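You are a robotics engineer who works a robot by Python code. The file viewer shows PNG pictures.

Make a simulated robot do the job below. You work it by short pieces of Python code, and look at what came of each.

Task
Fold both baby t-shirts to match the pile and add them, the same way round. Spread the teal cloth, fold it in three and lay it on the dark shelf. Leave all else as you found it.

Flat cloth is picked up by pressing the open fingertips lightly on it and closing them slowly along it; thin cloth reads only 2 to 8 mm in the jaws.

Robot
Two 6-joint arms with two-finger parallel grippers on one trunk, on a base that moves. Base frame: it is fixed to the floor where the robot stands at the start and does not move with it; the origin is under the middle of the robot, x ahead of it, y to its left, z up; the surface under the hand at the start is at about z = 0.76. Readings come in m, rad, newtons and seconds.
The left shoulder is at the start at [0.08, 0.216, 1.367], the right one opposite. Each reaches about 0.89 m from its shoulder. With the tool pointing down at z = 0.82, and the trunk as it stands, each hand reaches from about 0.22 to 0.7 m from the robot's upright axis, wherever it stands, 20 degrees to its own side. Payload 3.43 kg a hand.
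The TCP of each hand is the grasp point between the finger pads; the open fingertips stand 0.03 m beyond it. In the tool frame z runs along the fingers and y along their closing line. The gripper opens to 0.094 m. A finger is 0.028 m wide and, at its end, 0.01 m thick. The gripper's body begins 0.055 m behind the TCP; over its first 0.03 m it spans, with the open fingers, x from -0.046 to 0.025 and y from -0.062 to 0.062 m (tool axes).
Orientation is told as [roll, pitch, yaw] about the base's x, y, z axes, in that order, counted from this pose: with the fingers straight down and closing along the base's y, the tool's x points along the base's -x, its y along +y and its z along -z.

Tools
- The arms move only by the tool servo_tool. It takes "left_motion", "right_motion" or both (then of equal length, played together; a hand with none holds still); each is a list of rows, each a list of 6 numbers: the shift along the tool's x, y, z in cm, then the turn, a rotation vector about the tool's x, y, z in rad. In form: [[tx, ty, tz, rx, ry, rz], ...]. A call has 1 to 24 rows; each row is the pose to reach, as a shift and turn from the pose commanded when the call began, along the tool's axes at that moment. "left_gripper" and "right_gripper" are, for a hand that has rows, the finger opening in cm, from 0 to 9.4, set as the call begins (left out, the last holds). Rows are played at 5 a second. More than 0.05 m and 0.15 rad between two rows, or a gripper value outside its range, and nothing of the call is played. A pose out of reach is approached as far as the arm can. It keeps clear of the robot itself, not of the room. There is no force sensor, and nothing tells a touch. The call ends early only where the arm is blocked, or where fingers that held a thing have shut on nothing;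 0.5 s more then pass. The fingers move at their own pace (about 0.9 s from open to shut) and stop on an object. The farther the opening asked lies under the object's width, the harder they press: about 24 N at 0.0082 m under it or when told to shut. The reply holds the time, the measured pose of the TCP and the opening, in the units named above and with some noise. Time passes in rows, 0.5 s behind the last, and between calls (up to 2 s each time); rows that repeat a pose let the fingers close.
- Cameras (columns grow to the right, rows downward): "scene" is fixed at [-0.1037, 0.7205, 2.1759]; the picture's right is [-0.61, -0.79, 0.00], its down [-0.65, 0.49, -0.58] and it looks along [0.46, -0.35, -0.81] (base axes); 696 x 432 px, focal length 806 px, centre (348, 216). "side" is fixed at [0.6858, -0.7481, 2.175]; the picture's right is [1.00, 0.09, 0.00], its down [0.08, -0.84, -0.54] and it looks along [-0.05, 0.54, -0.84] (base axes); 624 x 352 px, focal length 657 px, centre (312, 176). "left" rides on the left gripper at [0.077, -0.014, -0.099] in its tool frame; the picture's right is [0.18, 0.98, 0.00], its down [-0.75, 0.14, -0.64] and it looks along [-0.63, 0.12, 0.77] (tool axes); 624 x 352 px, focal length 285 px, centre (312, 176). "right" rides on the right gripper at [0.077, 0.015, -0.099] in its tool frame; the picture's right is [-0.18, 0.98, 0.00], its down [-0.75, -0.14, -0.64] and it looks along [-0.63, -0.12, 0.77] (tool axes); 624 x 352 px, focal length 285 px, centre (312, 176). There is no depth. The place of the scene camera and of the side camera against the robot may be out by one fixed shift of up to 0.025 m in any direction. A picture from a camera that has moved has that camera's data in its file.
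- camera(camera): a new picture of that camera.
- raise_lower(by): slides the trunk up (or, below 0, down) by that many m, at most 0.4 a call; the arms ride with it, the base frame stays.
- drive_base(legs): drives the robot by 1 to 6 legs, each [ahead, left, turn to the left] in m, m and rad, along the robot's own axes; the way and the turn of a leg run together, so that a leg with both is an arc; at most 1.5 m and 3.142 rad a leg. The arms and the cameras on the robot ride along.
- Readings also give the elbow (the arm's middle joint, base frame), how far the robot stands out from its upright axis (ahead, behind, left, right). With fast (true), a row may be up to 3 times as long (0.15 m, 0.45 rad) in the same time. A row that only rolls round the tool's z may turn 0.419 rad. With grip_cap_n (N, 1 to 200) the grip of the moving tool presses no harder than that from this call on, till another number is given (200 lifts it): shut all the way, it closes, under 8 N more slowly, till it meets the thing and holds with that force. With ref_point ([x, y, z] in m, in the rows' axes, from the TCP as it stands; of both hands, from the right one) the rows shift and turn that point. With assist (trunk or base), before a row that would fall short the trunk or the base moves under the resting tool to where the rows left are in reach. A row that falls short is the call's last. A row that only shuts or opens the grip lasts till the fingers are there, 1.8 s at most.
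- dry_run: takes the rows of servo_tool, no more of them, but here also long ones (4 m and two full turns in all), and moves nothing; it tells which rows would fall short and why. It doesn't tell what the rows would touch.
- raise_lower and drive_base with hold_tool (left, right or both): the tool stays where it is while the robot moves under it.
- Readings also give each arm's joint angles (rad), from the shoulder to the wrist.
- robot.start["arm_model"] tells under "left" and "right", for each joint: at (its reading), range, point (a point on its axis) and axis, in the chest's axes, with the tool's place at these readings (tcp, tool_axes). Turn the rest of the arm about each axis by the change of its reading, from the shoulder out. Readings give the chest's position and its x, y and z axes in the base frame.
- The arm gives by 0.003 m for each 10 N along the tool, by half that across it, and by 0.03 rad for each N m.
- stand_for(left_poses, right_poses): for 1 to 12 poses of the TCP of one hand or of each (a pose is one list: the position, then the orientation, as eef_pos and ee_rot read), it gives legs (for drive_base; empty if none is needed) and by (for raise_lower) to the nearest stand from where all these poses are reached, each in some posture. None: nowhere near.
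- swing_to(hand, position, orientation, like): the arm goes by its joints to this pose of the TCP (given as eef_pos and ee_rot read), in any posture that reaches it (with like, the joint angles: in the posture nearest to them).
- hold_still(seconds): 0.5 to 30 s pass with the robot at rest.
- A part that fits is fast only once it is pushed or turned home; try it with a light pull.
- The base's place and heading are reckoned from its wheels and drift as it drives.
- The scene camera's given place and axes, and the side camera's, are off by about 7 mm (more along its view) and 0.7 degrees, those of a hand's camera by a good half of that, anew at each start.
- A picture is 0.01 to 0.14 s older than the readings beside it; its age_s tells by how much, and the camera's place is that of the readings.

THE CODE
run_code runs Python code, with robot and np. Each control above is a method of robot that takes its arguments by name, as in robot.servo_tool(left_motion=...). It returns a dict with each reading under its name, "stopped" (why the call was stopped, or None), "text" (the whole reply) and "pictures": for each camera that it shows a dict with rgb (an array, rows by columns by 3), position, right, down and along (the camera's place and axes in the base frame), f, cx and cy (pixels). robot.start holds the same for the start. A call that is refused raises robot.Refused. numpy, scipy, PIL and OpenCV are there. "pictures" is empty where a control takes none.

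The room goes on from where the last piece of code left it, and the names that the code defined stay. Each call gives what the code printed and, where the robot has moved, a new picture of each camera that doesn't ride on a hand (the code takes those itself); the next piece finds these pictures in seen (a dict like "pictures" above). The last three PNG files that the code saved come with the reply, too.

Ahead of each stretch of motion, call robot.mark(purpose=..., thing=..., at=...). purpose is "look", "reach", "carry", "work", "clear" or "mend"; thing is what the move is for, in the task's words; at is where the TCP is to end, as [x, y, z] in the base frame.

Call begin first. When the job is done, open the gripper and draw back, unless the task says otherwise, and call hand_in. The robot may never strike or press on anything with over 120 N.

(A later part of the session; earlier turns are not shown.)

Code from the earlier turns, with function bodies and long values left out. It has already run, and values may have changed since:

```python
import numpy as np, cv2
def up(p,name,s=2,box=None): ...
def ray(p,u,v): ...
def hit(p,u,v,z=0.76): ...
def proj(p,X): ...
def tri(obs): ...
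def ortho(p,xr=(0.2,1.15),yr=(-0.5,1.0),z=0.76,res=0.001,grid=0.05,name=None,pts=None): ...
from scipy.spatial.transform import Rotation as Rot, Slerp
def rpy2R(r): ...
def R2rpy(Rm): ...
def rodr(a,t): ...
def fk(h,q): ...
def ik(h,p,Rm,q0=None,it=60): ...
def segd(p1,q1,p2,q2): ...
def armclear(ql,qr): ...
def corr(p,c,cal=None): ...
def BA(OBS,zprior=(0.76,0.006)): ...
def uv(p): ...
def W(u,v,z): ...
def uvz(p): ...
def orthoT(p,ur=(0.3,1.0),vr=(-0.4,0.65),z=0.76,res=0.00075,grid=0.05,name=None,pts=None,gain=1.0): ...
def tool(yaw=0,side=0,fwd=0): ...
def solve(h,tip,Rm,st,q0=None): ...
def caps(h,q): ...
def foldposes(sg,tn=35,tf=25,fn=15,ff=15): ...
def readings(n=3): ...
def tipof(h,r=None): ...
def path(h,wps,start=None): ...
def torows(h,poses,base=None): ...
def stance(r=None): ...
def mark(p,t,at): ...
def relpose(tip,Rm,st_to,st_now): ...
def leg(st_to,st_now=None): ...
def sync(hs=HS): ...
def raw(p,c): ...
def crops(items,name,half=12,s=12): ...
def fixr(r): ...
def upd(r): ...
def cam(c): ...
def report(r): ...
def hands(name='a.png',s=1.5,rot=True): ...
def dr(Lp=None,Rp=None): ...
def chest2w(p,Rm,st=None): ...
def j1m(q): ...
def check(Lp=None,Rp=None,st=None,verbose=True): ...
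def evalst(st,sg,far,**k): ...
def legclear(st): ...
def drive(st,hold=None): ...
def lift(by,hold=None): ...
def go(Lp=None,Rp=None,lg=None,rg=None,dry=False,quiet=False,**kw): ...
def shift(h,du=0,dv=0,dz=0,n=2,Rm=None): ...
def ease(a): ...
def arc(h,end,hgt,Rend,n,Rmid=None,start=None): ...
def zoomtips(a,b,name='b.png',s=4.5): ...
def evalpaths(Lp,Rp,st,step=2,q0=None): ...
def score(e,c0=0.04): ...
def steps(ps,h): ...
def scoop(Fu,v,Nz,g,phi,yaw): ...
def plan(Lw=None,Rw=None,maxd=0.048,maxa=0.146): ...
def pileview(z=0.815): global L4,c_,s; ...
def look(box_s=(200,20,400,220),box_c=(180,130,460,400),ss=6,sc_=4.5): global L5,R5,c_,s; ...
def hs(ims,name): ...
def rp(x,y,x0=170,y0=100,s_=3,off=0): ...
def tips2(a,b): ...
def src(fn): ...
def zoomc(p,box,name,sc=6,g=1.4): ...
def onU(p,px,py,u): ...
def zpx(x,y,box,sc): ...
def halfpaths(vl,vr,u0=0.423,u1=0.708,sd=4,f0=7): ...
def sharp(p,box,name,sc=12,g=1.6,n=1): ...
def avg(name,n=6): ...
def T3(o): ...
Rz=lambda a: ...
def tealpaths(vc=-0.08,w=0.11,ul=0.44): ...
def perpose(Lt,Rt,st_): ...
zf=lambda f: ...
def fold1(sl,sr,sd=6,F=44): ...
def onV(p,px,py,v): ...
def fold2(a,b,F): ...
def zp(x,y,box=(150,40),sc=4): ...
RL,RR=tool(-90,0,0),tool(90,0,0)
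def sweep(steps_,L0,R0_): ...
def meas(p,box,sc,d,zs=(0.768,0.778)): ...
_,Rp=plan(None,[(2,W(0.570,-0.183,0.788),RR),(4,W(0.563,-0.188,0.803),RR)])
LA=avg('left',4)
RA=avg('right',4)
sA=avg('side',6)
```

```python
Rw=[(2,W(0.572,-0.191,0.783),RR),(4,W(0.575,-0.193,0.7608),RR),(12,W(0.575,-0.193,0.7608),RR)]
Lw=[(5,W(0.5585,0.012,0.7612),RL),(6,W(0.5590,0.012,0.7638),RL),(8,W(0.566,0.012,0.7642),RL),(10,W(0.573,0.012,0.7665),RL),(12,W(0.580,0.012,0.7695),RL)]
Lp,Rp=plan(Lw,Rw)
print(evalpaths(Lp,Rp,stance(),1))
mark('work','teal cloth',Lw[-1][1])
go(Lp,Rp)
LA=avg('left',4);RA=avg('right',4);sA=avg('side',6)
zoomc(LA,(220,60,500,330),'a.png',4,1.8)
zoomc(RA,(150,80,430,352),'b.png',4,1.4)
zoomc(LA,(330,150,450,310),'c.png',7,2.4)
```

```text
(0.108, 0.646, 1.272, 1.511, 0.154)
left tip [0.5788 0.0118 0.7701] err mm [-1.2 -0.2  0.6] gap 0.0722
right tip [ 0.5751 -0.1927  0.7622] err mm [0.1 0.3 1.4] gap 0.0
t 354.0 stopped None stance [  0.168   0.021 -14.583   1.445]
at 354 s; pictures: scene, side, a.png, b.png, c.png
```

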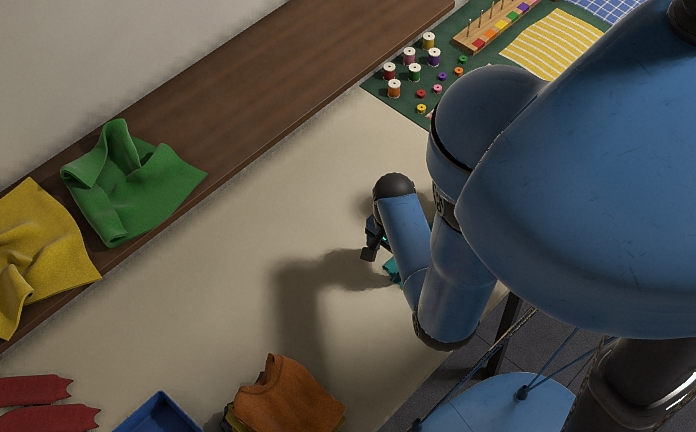

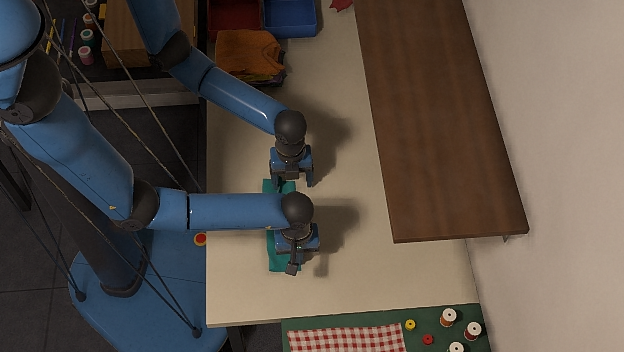

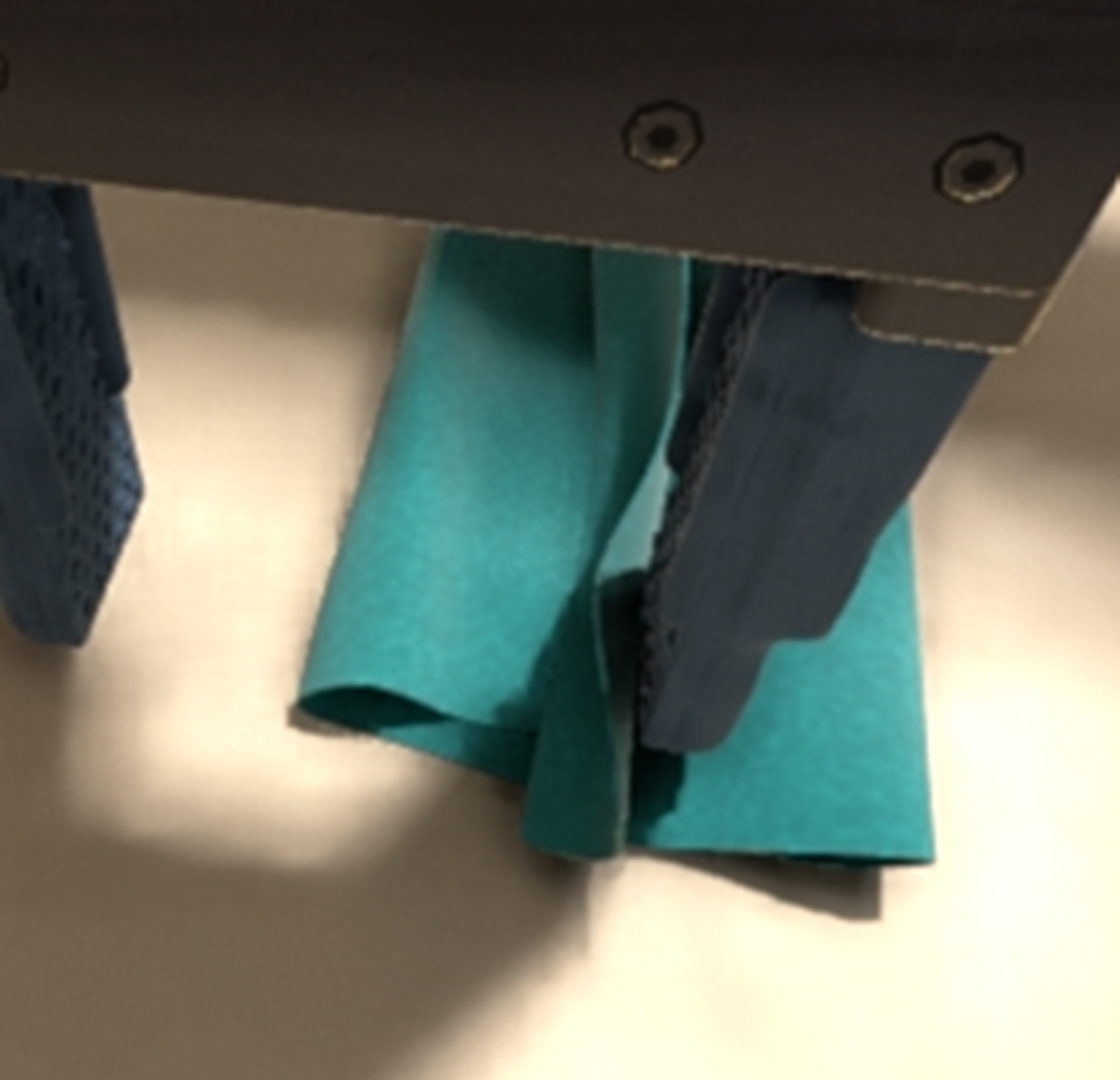

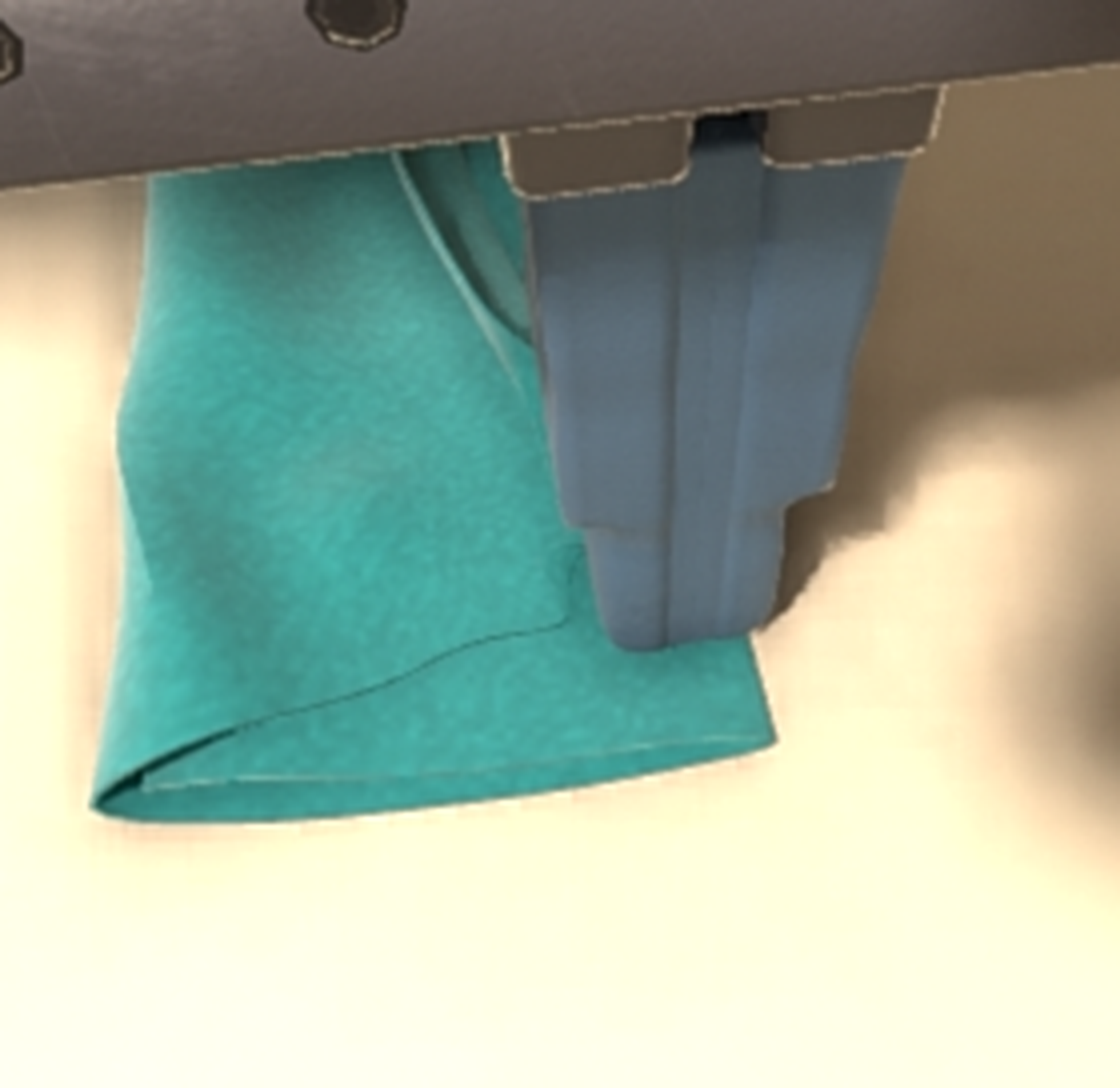

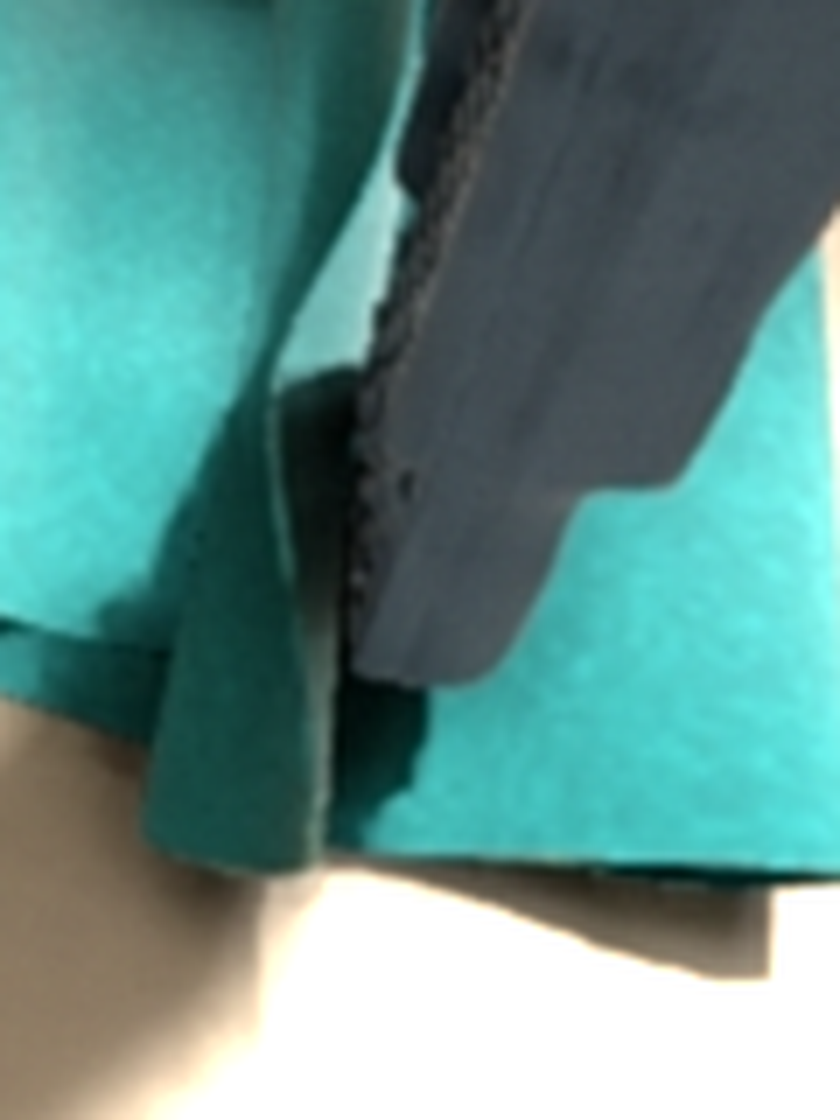

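```python
Lp,_=plan([(3,W(0.591,0.012,0.7695),RL),(6,W(0.602,0.012,0.768),RL)],None)
mark('work','teal cloth',Lp[-1][0])
go(Lp,None)
LA=avg('left',4);RA=avg('right',4);sA=avg('side',6)
zoomc(LA,(250,60,530,330),'a.png',4,1.8)
zoomc(RA,(150,80,430,352),'b.png',4,1.4)
sharp(sA,(245,165,345,280),'c.png',9,1.8)
```

```text
left tip [0.6013 0.0121 0.7682] err mm [-0.7  0.1  0.2] gap 0.0722
right tip [ 0.575  -0.1927  0.7622] err mm [-0.   0.3  1.4] gap 0.0
t 355.6 stopped None stance [  0.168   0.021 -14.583   1.445]
at 356 s; pictures: scene, side, a.png, b.png, c.png
```

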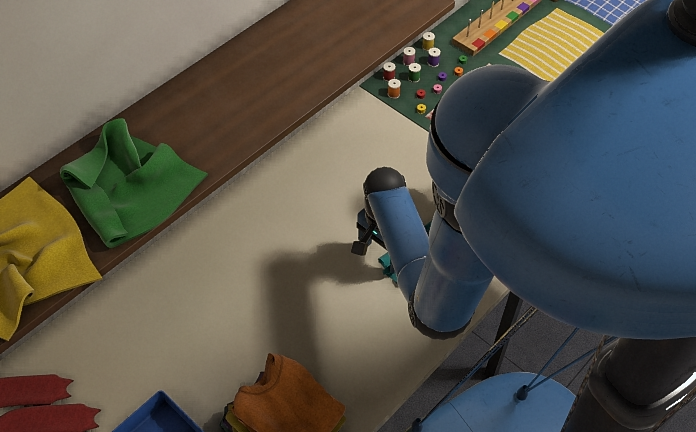

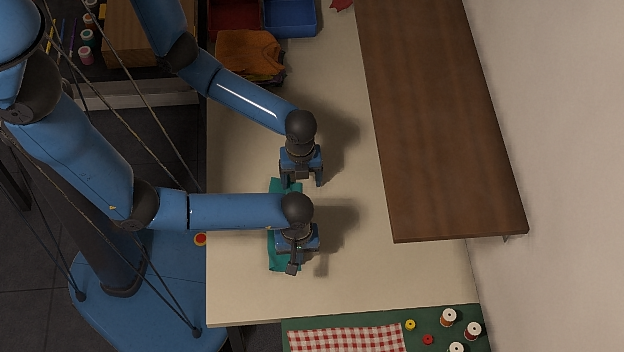

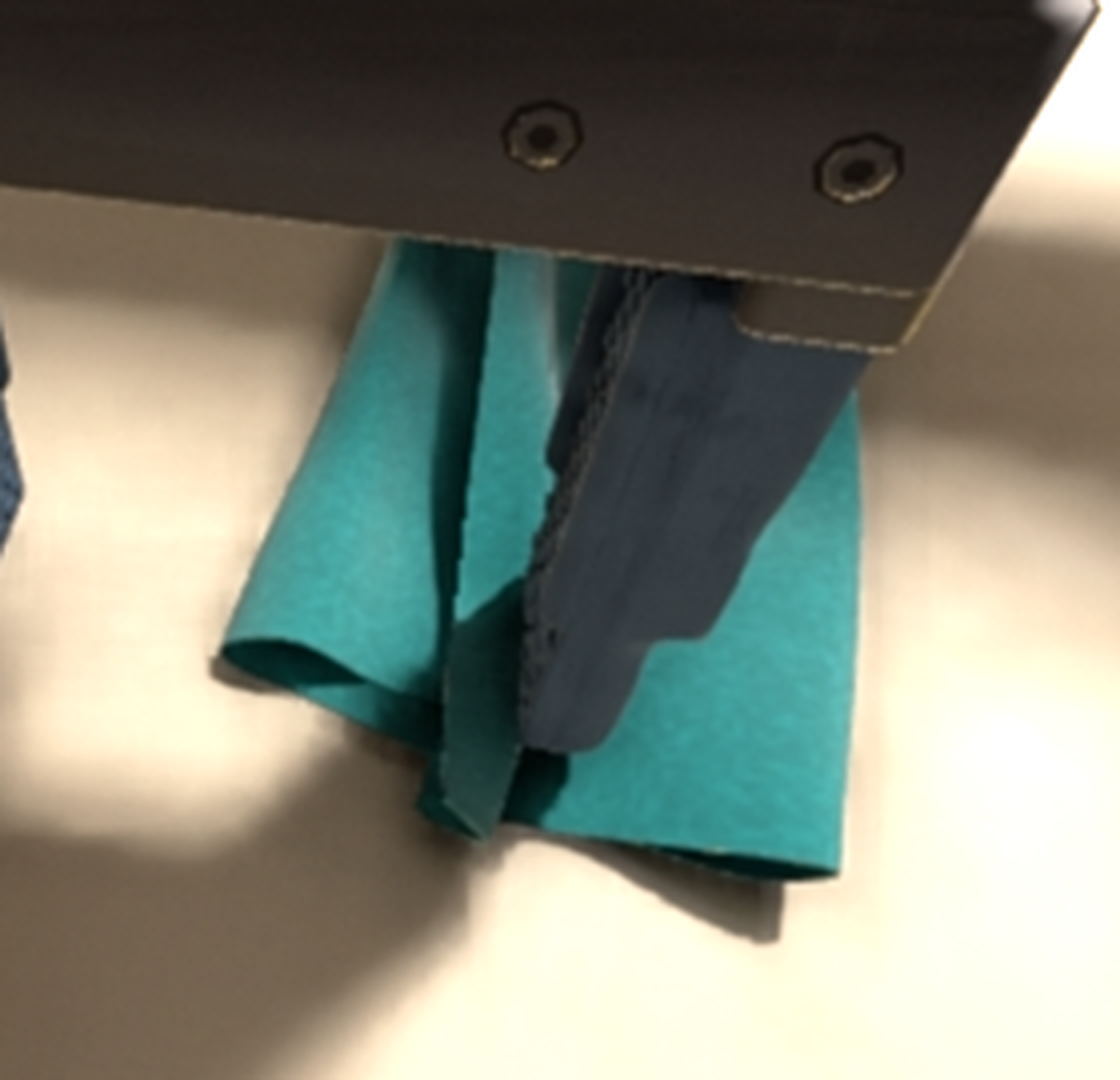

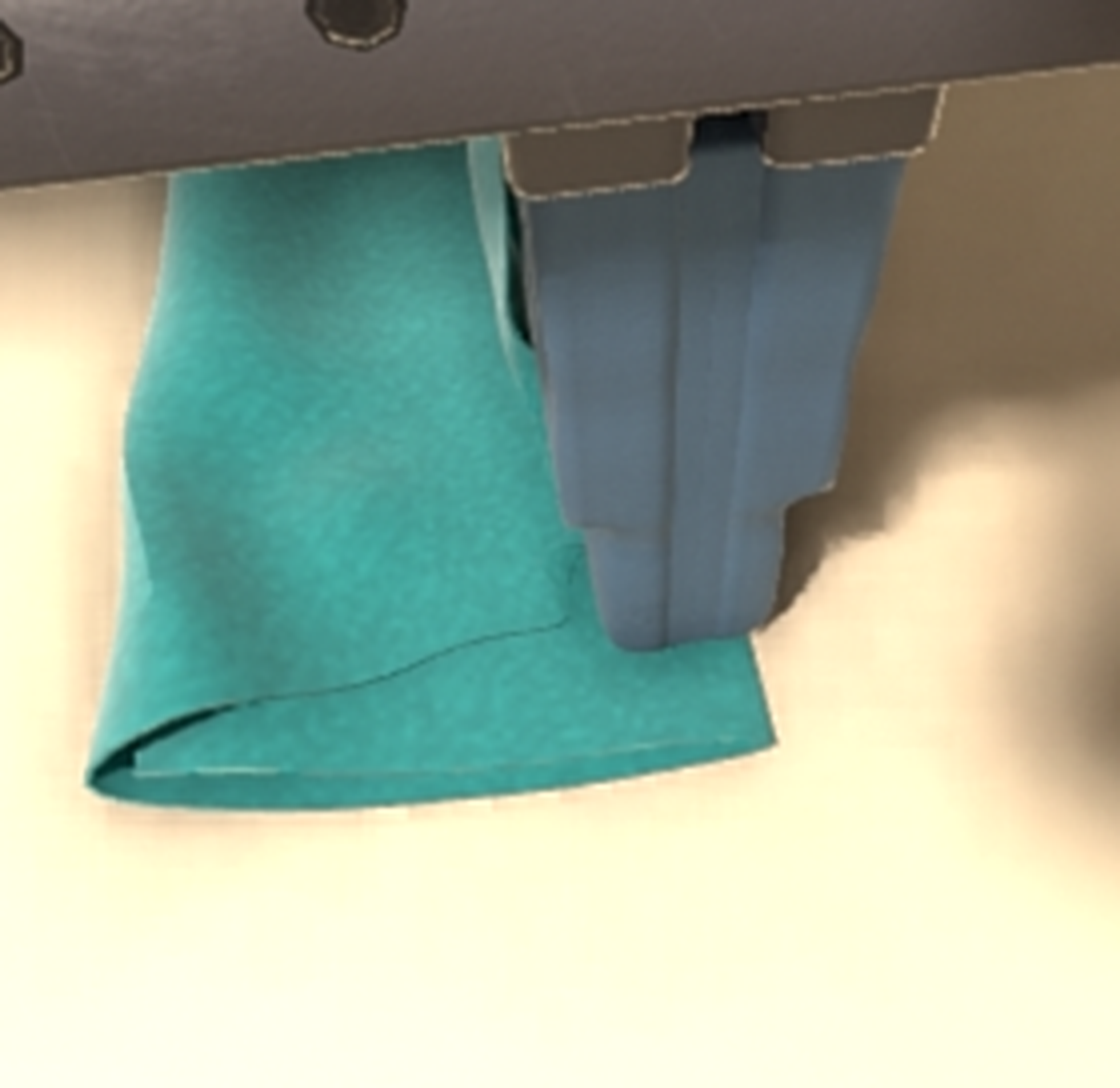

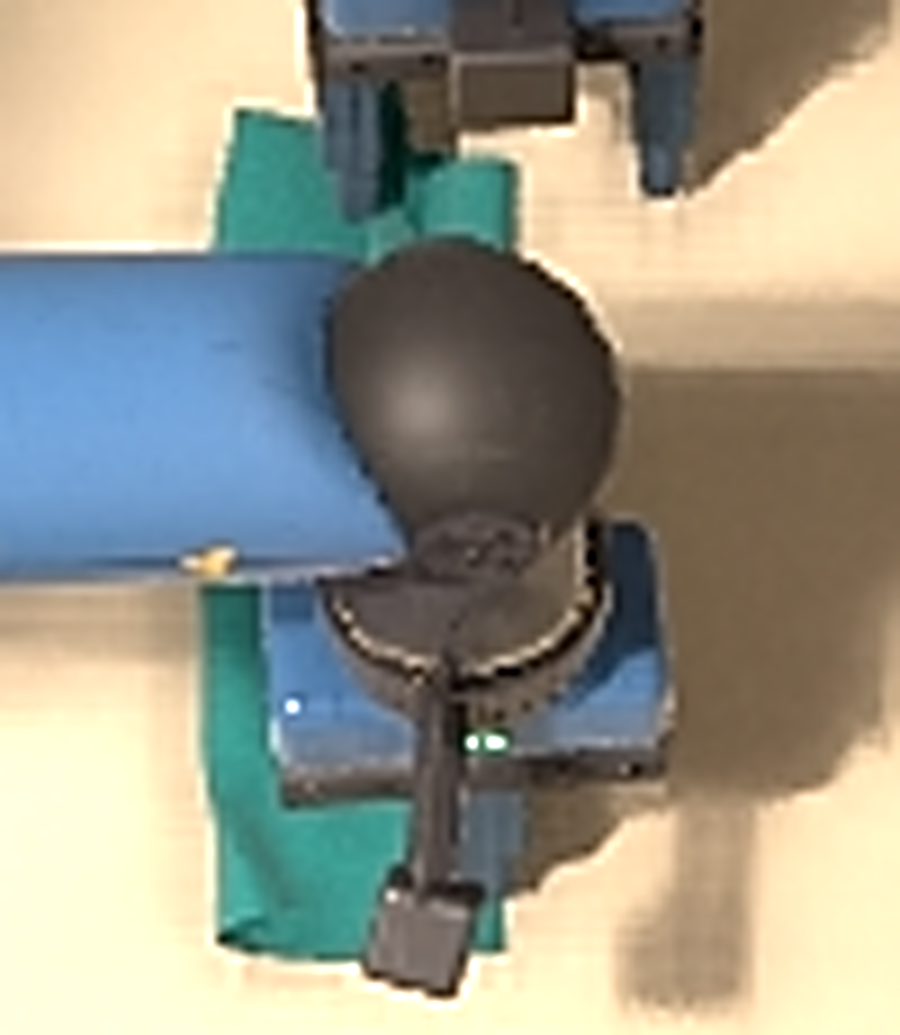

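```python
LA=avg('left',8);RA=avg('right',8)
zoomc(RA,(250,100,350,260),'a.png',7,1.6)
zoomc(LA,(330,110,430,290),'b.png',6,2.6)
meas(RA,(150,80),4,{'R side':[(88,783),(230,705),(400,668),(560,628),(568,570),(582,545)],'R edge':[(520,390),(470,140)],'R near':[(125,440),(168,180)],'R far':[(775,742)]},zs=(0.765,0.775))
meas(LA,(250,60),4,{'L E':[(445,795),(455,600),(497,255)],'L M':[(485,838),(520,745),(555,400),(550,260)],'L C':[(418,805)],'L near':[(838,876),(860,500)],'L far':[(222,655),(392,240)]},zs=(0.768,0.778))
```

```text
R side 0.765 [[0.5095, -0.2121], [0.5243, -0.2057], [0.5435, -0.2047], [0.5626, -0.203], [0.5646, -0.1953], [0.5669, -0.192]]
R side 0.775 [[0.5136, -0.2167], [0.5272, -0.2109], [0.5449, -0.2099], [0.5624, -0.2084], [0.5643, -0.2013], [0.5664, -0.1983]]
R edge 0.765 [[0.5621, -0.1653], [0.56, -0.1078]]
R edge 0.775 [[0.562, -0.1737], [0.5601, -0.121]]
R near 0.765 [[0.5084, -0.1641], [0.5097, -0.1091]]
R near 0.775 [[0.5127, -0.1727], [0.5139, -0.1221]]
R far 0.765 [[0.5842, -0.2214]]
R far 0.775 [[0.5823, -0.2253]]
L E 0.768 [[0.5722, 0.0314], [0.5729, 0.0024], [0.5704, -0.0739]]
L E 0.778 [[0.5732, 0.0361], [0.5738, 0.0092], [0.5715, -0.0614]]
L M 0.768 [[0.567, 0.036], [0.5632, 0.0229], [0.5596, -0.0391], [0.5609, -0.0743]]
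L M 0.778 [[0.5684, 0.0403], [0.5649, 0.0282], [0.5615, -0.0292], [0.5627, -0.0617]]
L C 0.768 [[0.5753, 0.0333]]
L C 0.778 [[0.5761, 0.0379]]
L near 0.768 [[0.5257, 0.0329], [0.5143, -0.0267]]
L near 0.778 [[0.5302, 0.0375], [0.5196, -0.0177]]
L far 0.768 [[0.6032, 0.0171], [0.5896, -0.0746]]
L far 0.778 [[0.6019, 0.0228], [0.5893, -0.0621]]
at 356 s; pictures: a.png, b.png
```

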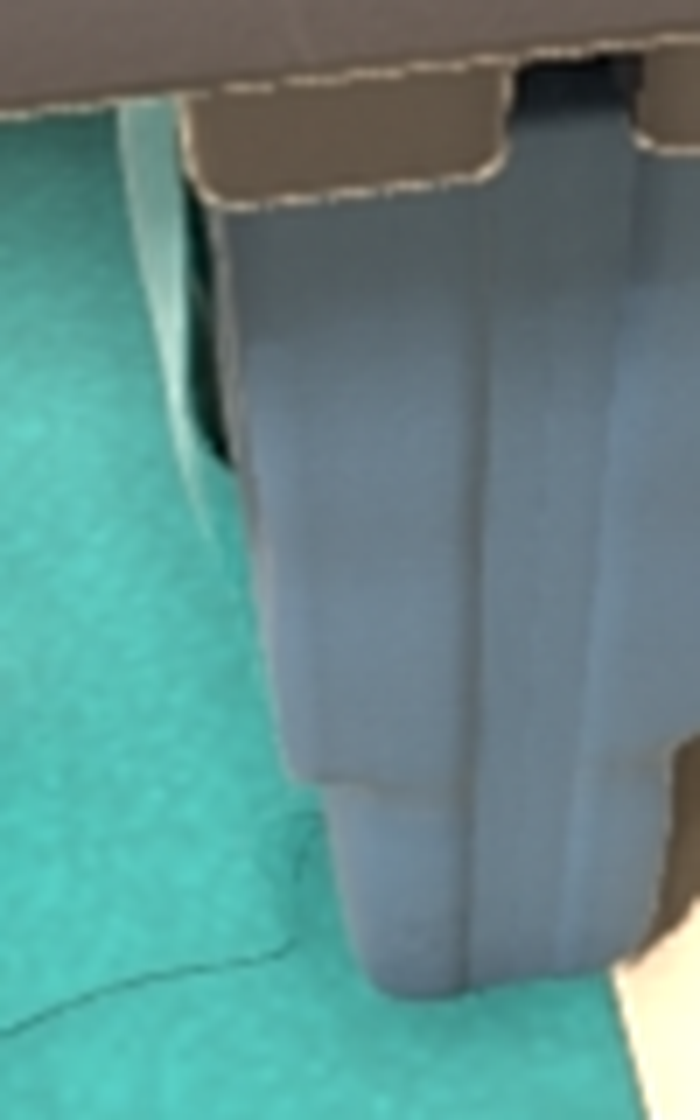

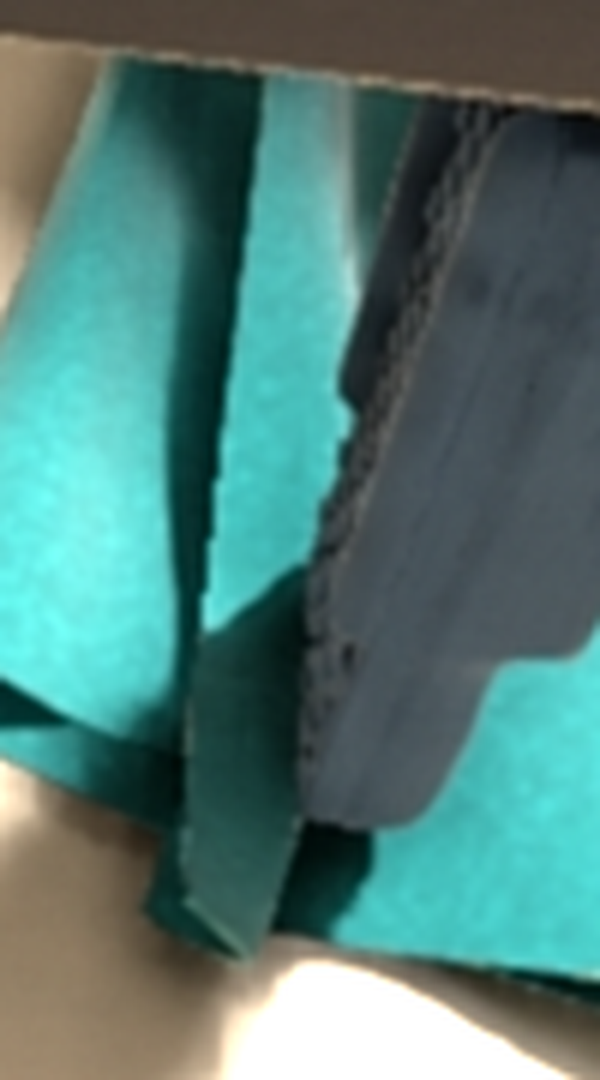

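```python
def Npose(Nu,v,Nz,g,phi,yaw):
    e=np.array([np.cos(np.radians(phi)),np.sin(np.radians(phi))])
    return (W(Nu+e[0]*g/2,v,Nz+e[1]*g/2),tool(yaw,0,phi))
Lp=[Npose(0.566,0.012,0.7686,0.072,5,-90),Npose(0.566,0.012,0.7694,0.052,10,-90),Npose(0.566,0.012,0.770,0.030,15,-90)]
print(evalpaths(Lp,[tipof('right')]*3,stance(),1))
mark('reach','teal cloth',Lp[-1][0])
go(Lp,None,lg=3.0)
LA=avg('left',4)
zoomc(LA,(240,100,440,310),'a.png',5,2.0)
```

```text
(0.109, 0.569, 1.271, 1.388, 0.154)
left tip [0.5795 0.0118 0.7749] err mm [-1.  -0.2  1.1] gap 0.0305
right tip [ 0.5749 -0.1925  0.7623] err mm [-0.1  0.5  1.5] gap 0.0
t 356.6 stopped None stance [  0.167   0.021 -14.583   1.445]
at 357 s; pictures: scene, side, a.png
```

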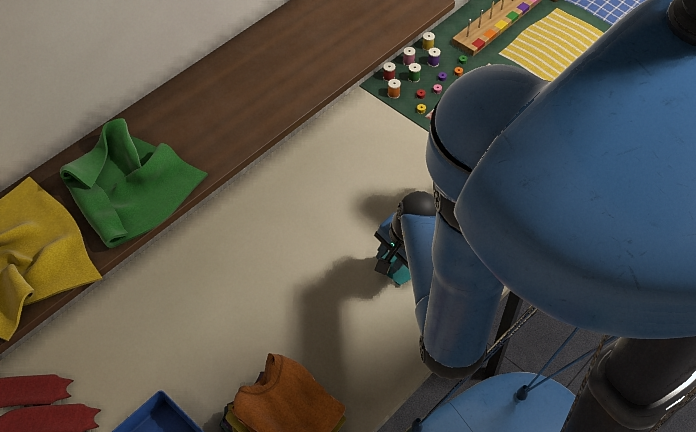

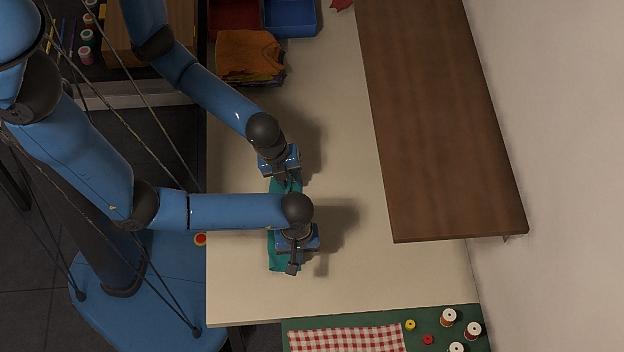

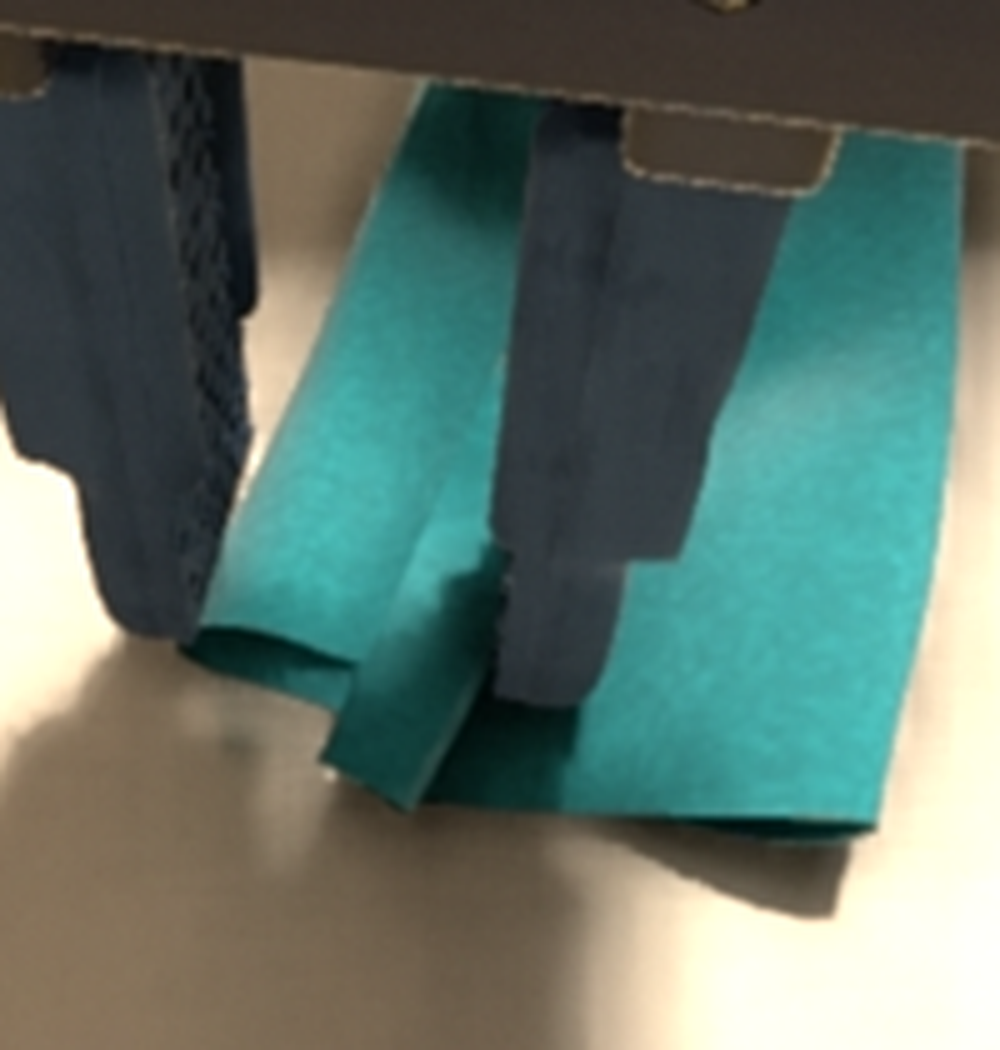

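```python
LA=avg('left',10);RA=avg('right',6);sA=avg('side',8);cA=avg('scene',8)
zoomc(LA,(265,170,365,280),'a.png',10,2.6)
meas(LA,(240,100),5,{'L E':[(322,762),(420,530),(500,360)],'L M':[(410,810),(490,650)],'L near':[(878,828),(945,500),(962,150)],'L far':[(180,648),(425,90)]},zs=(0.768,0.778))
sharp(sA,(255,160,325,215),'b.png',14,1.8)
sharp(cA,(365,240,425,300),'c.png',14,1.8)
```

```text
L E 0.768 [[0.5814, 0.0301], [0.5755, 0.0003], [0.5692, -0.0262]]
L E 0.778 [[0.5775, 0.0349], [0.572, 0.0073], [0.5662, -0.0172]]
L M 0.768 [[0.5709, 0.0348], [0.5651, 0.016]]
L M 0.778 [[0.5678, 0.0392], [0.5624, 0.0219]]
L near 0.768 [[0.5263, 0.0334], [0.518, -0.004], [0.5119, -0.0605]]
L near 0.778 [[0.5266, 0.038], [0.5189, 0.0034], [0.5133, -0.0488]]
L far 0.768 [[0.6016, 0.0171], [0.5884, -0.0841]]
L far 0.778 [[0.5962, 0.0229], [0.584, -0.0707]]
at 357 s; pictures: a.png, b.png, c.png
```

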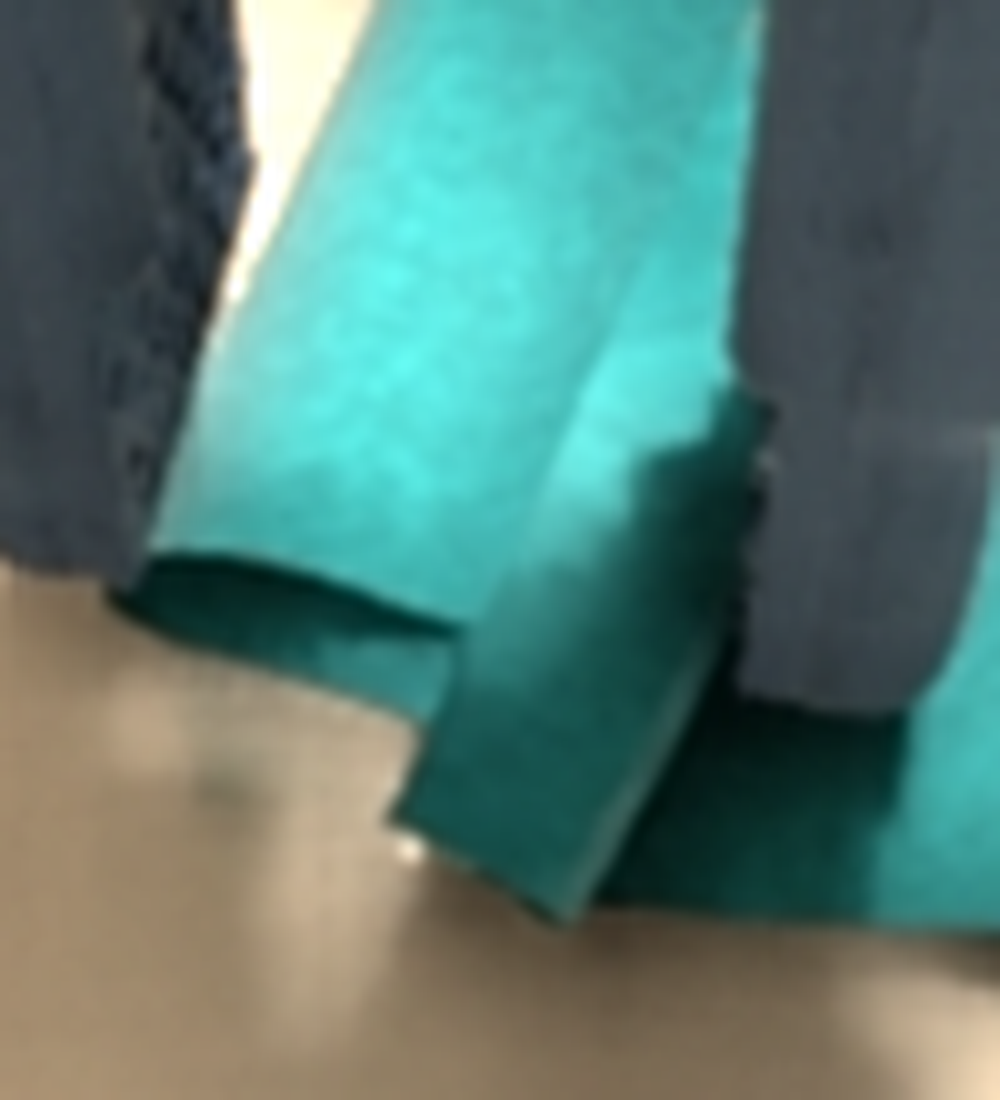

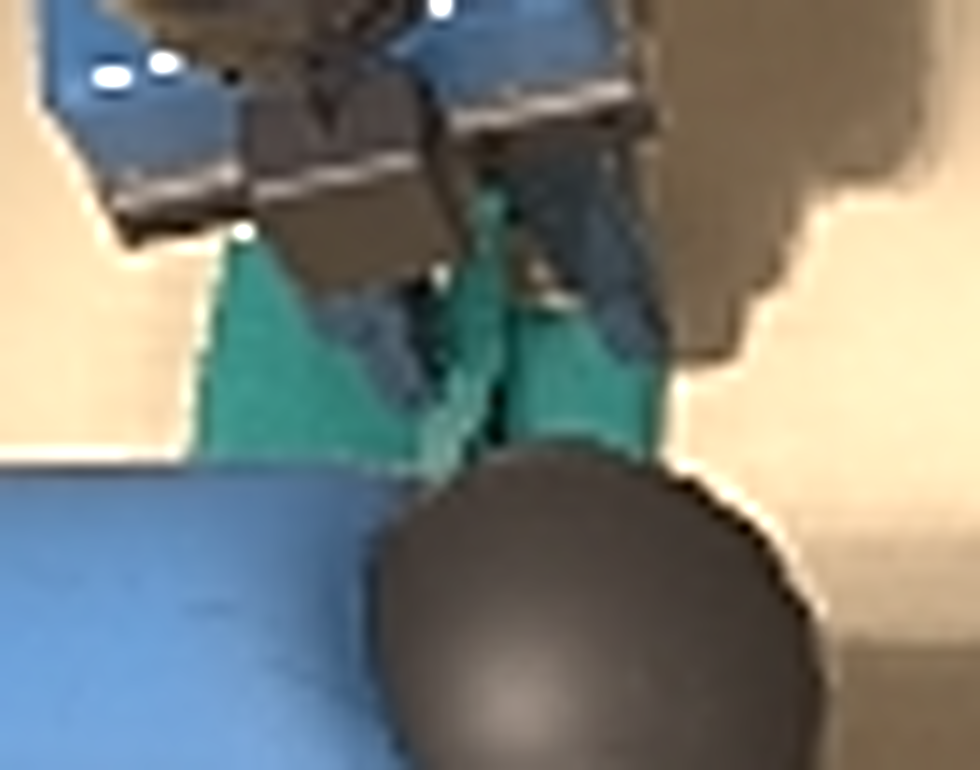

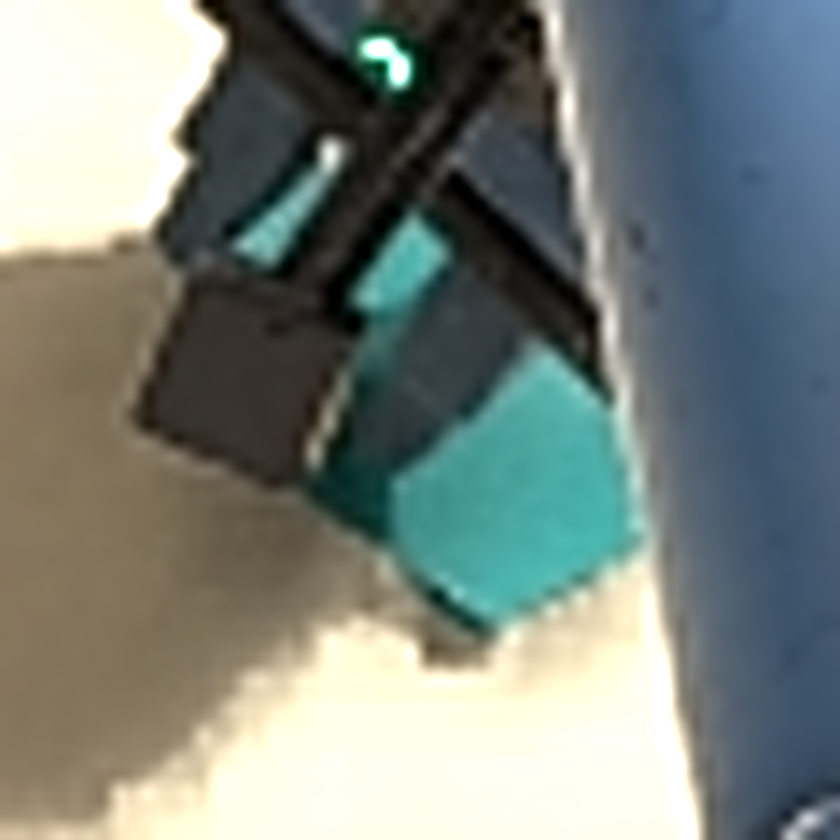

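```python
def Np(Nu,v,Nz,g,phi,yaw0,dy=0):
    # near finger's inner corner at (Nu,v,Nz); lean phi; whole hand yawed by dy about the vertical
    Q=Rot.from_euler('z',dy,degrees=True).as_matrix()
    e=Q@W(np.cos(np.radians(phi)),0,np.sin(np.radians(phi)))
    return (W(Nu,v,Nz)+e*g/2,Q@tool(yaw0,0,phi))
print(W(1,0,0),W(0,0,1))
La=[Np(0.560,0.010,0.7735,0.030,12,-90,-3),Np(0.555,0.006,0.7745,0.040,7,-90,-7),Np(0.555,0.002,0.774,0.058,2,-90,-11),Np(0.5555,0.0,0.7715,0.058,0,-90,-12)]
Lb=[Np(0.5575,0,0.765,0.058,0,-90,-12),Np(0.5635,-0.001,0.7645,0.058,0,-90,-12),Np(0.5665,-0.0015,0.7675,0.058,12,-90,-12),Np(0.570,-0.002,0.7705,0.058,24,-90,-12),Np(0.576,-0.003,0.772,0.058,30,-90,-12)]
print(evalpaths(La+Lb,[tipof('right')]*9,stance(),1))
mark('work','teal cloth',La[-1][0])
go(La,None,lg=5.8)
LA=avg('left',6)
zoomc(LA,(240,100,470,310),'a.png',5,2.0)
```

```text
[0.98480775 0.17364818 0.        ] [0. 0. 1.]
(0.084, 0.498, 1.269, 1.441, 0.15)
left tip [ 0.5834 -0.0056  0.7719] err mm [-0.5  0.4  0.4] gap 0.0585
right tip [ 0.5751 -0.1926  0.7622] err mm [0.1 0.4 1.4] gap 0.0
t 358.0 stopped None stance [  0.168   0.021 -14.583   1.445]
at 358 s; pictures: scene, side, a.png
```

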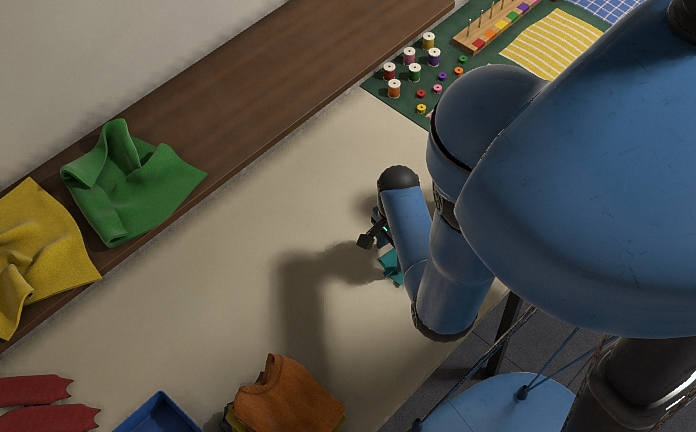

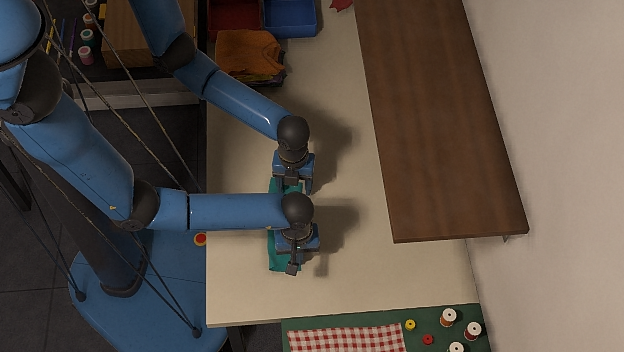

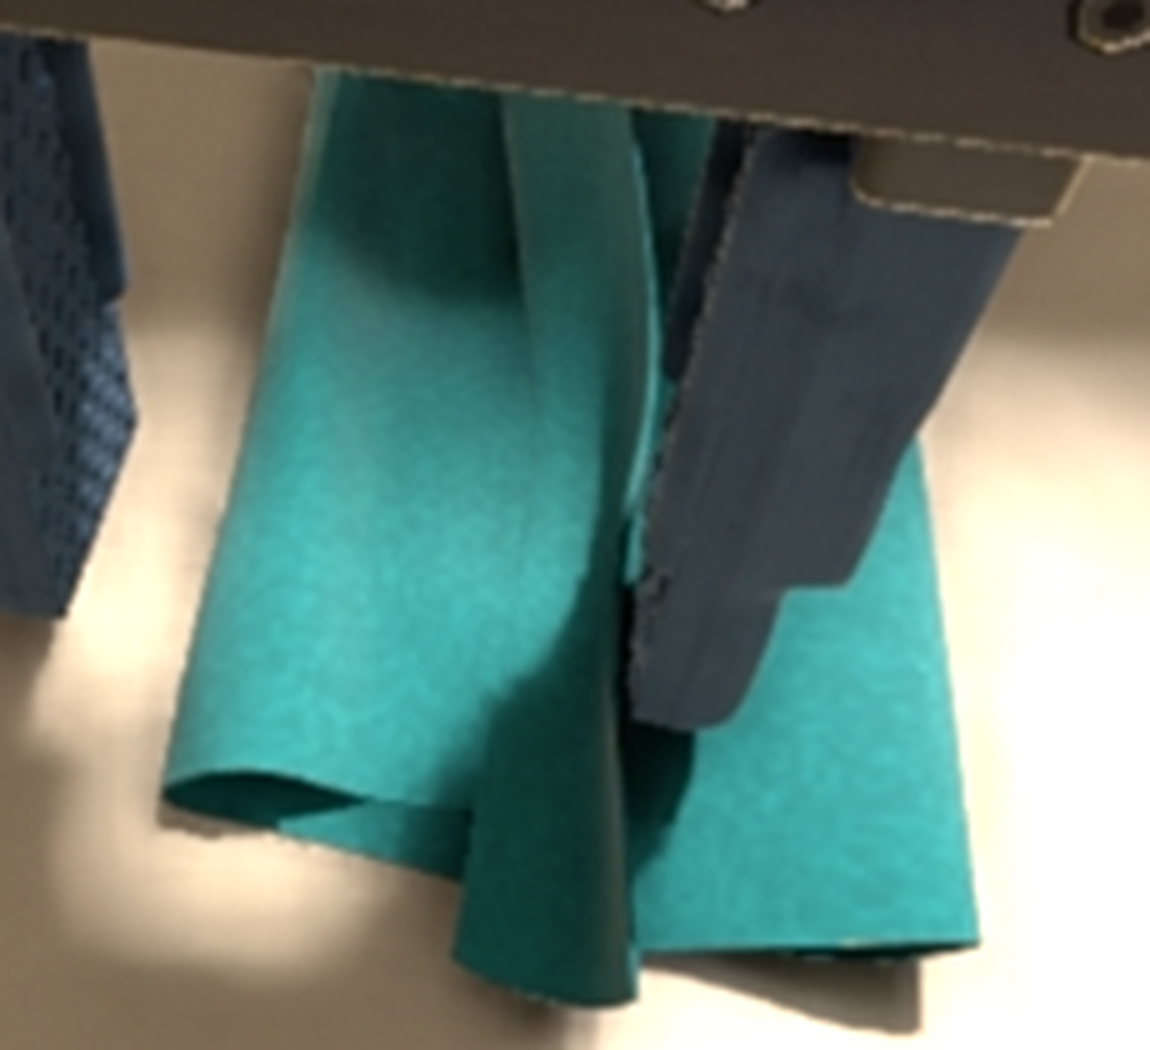

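```python
LA=avg('left',10);RA=avg('right',6);sA=avg('side',10);cA=avg('scene',10)
meas(LA,(240,100),5,{'L E':[(637,995),(618,750),(628,510),(655,330),(630,110)],'L C':[(455,962),(490,715),(530,450),(500,100)],'L near':[(978,942),(920,440)],'L far':[(162,797),(315,70)]},zs=(0.768,0.778,0.788))
zoomc(LA,(310,180,410,320),'a.png',8,2.8)
zoomc(RA,(230,100,350,260),'b.png',6,1.6)
sharp(cA,(355,225,425,300),'c.png',13,1.8)
```

```text
L E 0.768 [[0.5577, 0.0376], [0.556, 0.0132], [0.5506, -0.0169], [0.5429, -0.0453], [0.5396, -0.0898]]
L E 0.778 [[0.5597, 0.0405], [0.5581, 0.0179], [0.5531, -0.0101], [0.5459, -0.0363], [0.5429, -0.0776]]
L E 0.788 [[0.5617, 0.0435], [0.5602, 0.0226], [0.5556, -0.0032], [0.549, -0.0274], [0.5462, -0.0655]]
L C 0.768 [[0.5744, 0.0342], [0.569, 0.009], [0.5612, -0.026], [0.559, -0.0925]]
L C 0.778 [[0.5752, 0.0374], [0.5702, 0.014], [0.5629, -0.0185], [0.5609, -0.0802]]
L C 0.788 [[0.576, 0.0406], [0.5713, 0.019], [0.5647, -0.0109], [0.5628, -0.0678]]
L near 0.768 [[0.5245, 0.0335], [0.5133, -0.0265]]
L near 0.778 [[0.5289, 0.0367], [0.5185, -0.0189]]
L near 0.788 [[0.5332, 0.04], [0.5236, -0.0114]]
L far 0.768 [[0.6031, 0.0173], [0.587, -0.1003]]
L far 0.778 [[0.6018, 0.0217], [0.5869, -0.0874]]
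L far 0.788 [[0.6005, 0.0261], [0.5867, -0.0745]]
at 358 s; pictures: a.png, b.png, c.png
```

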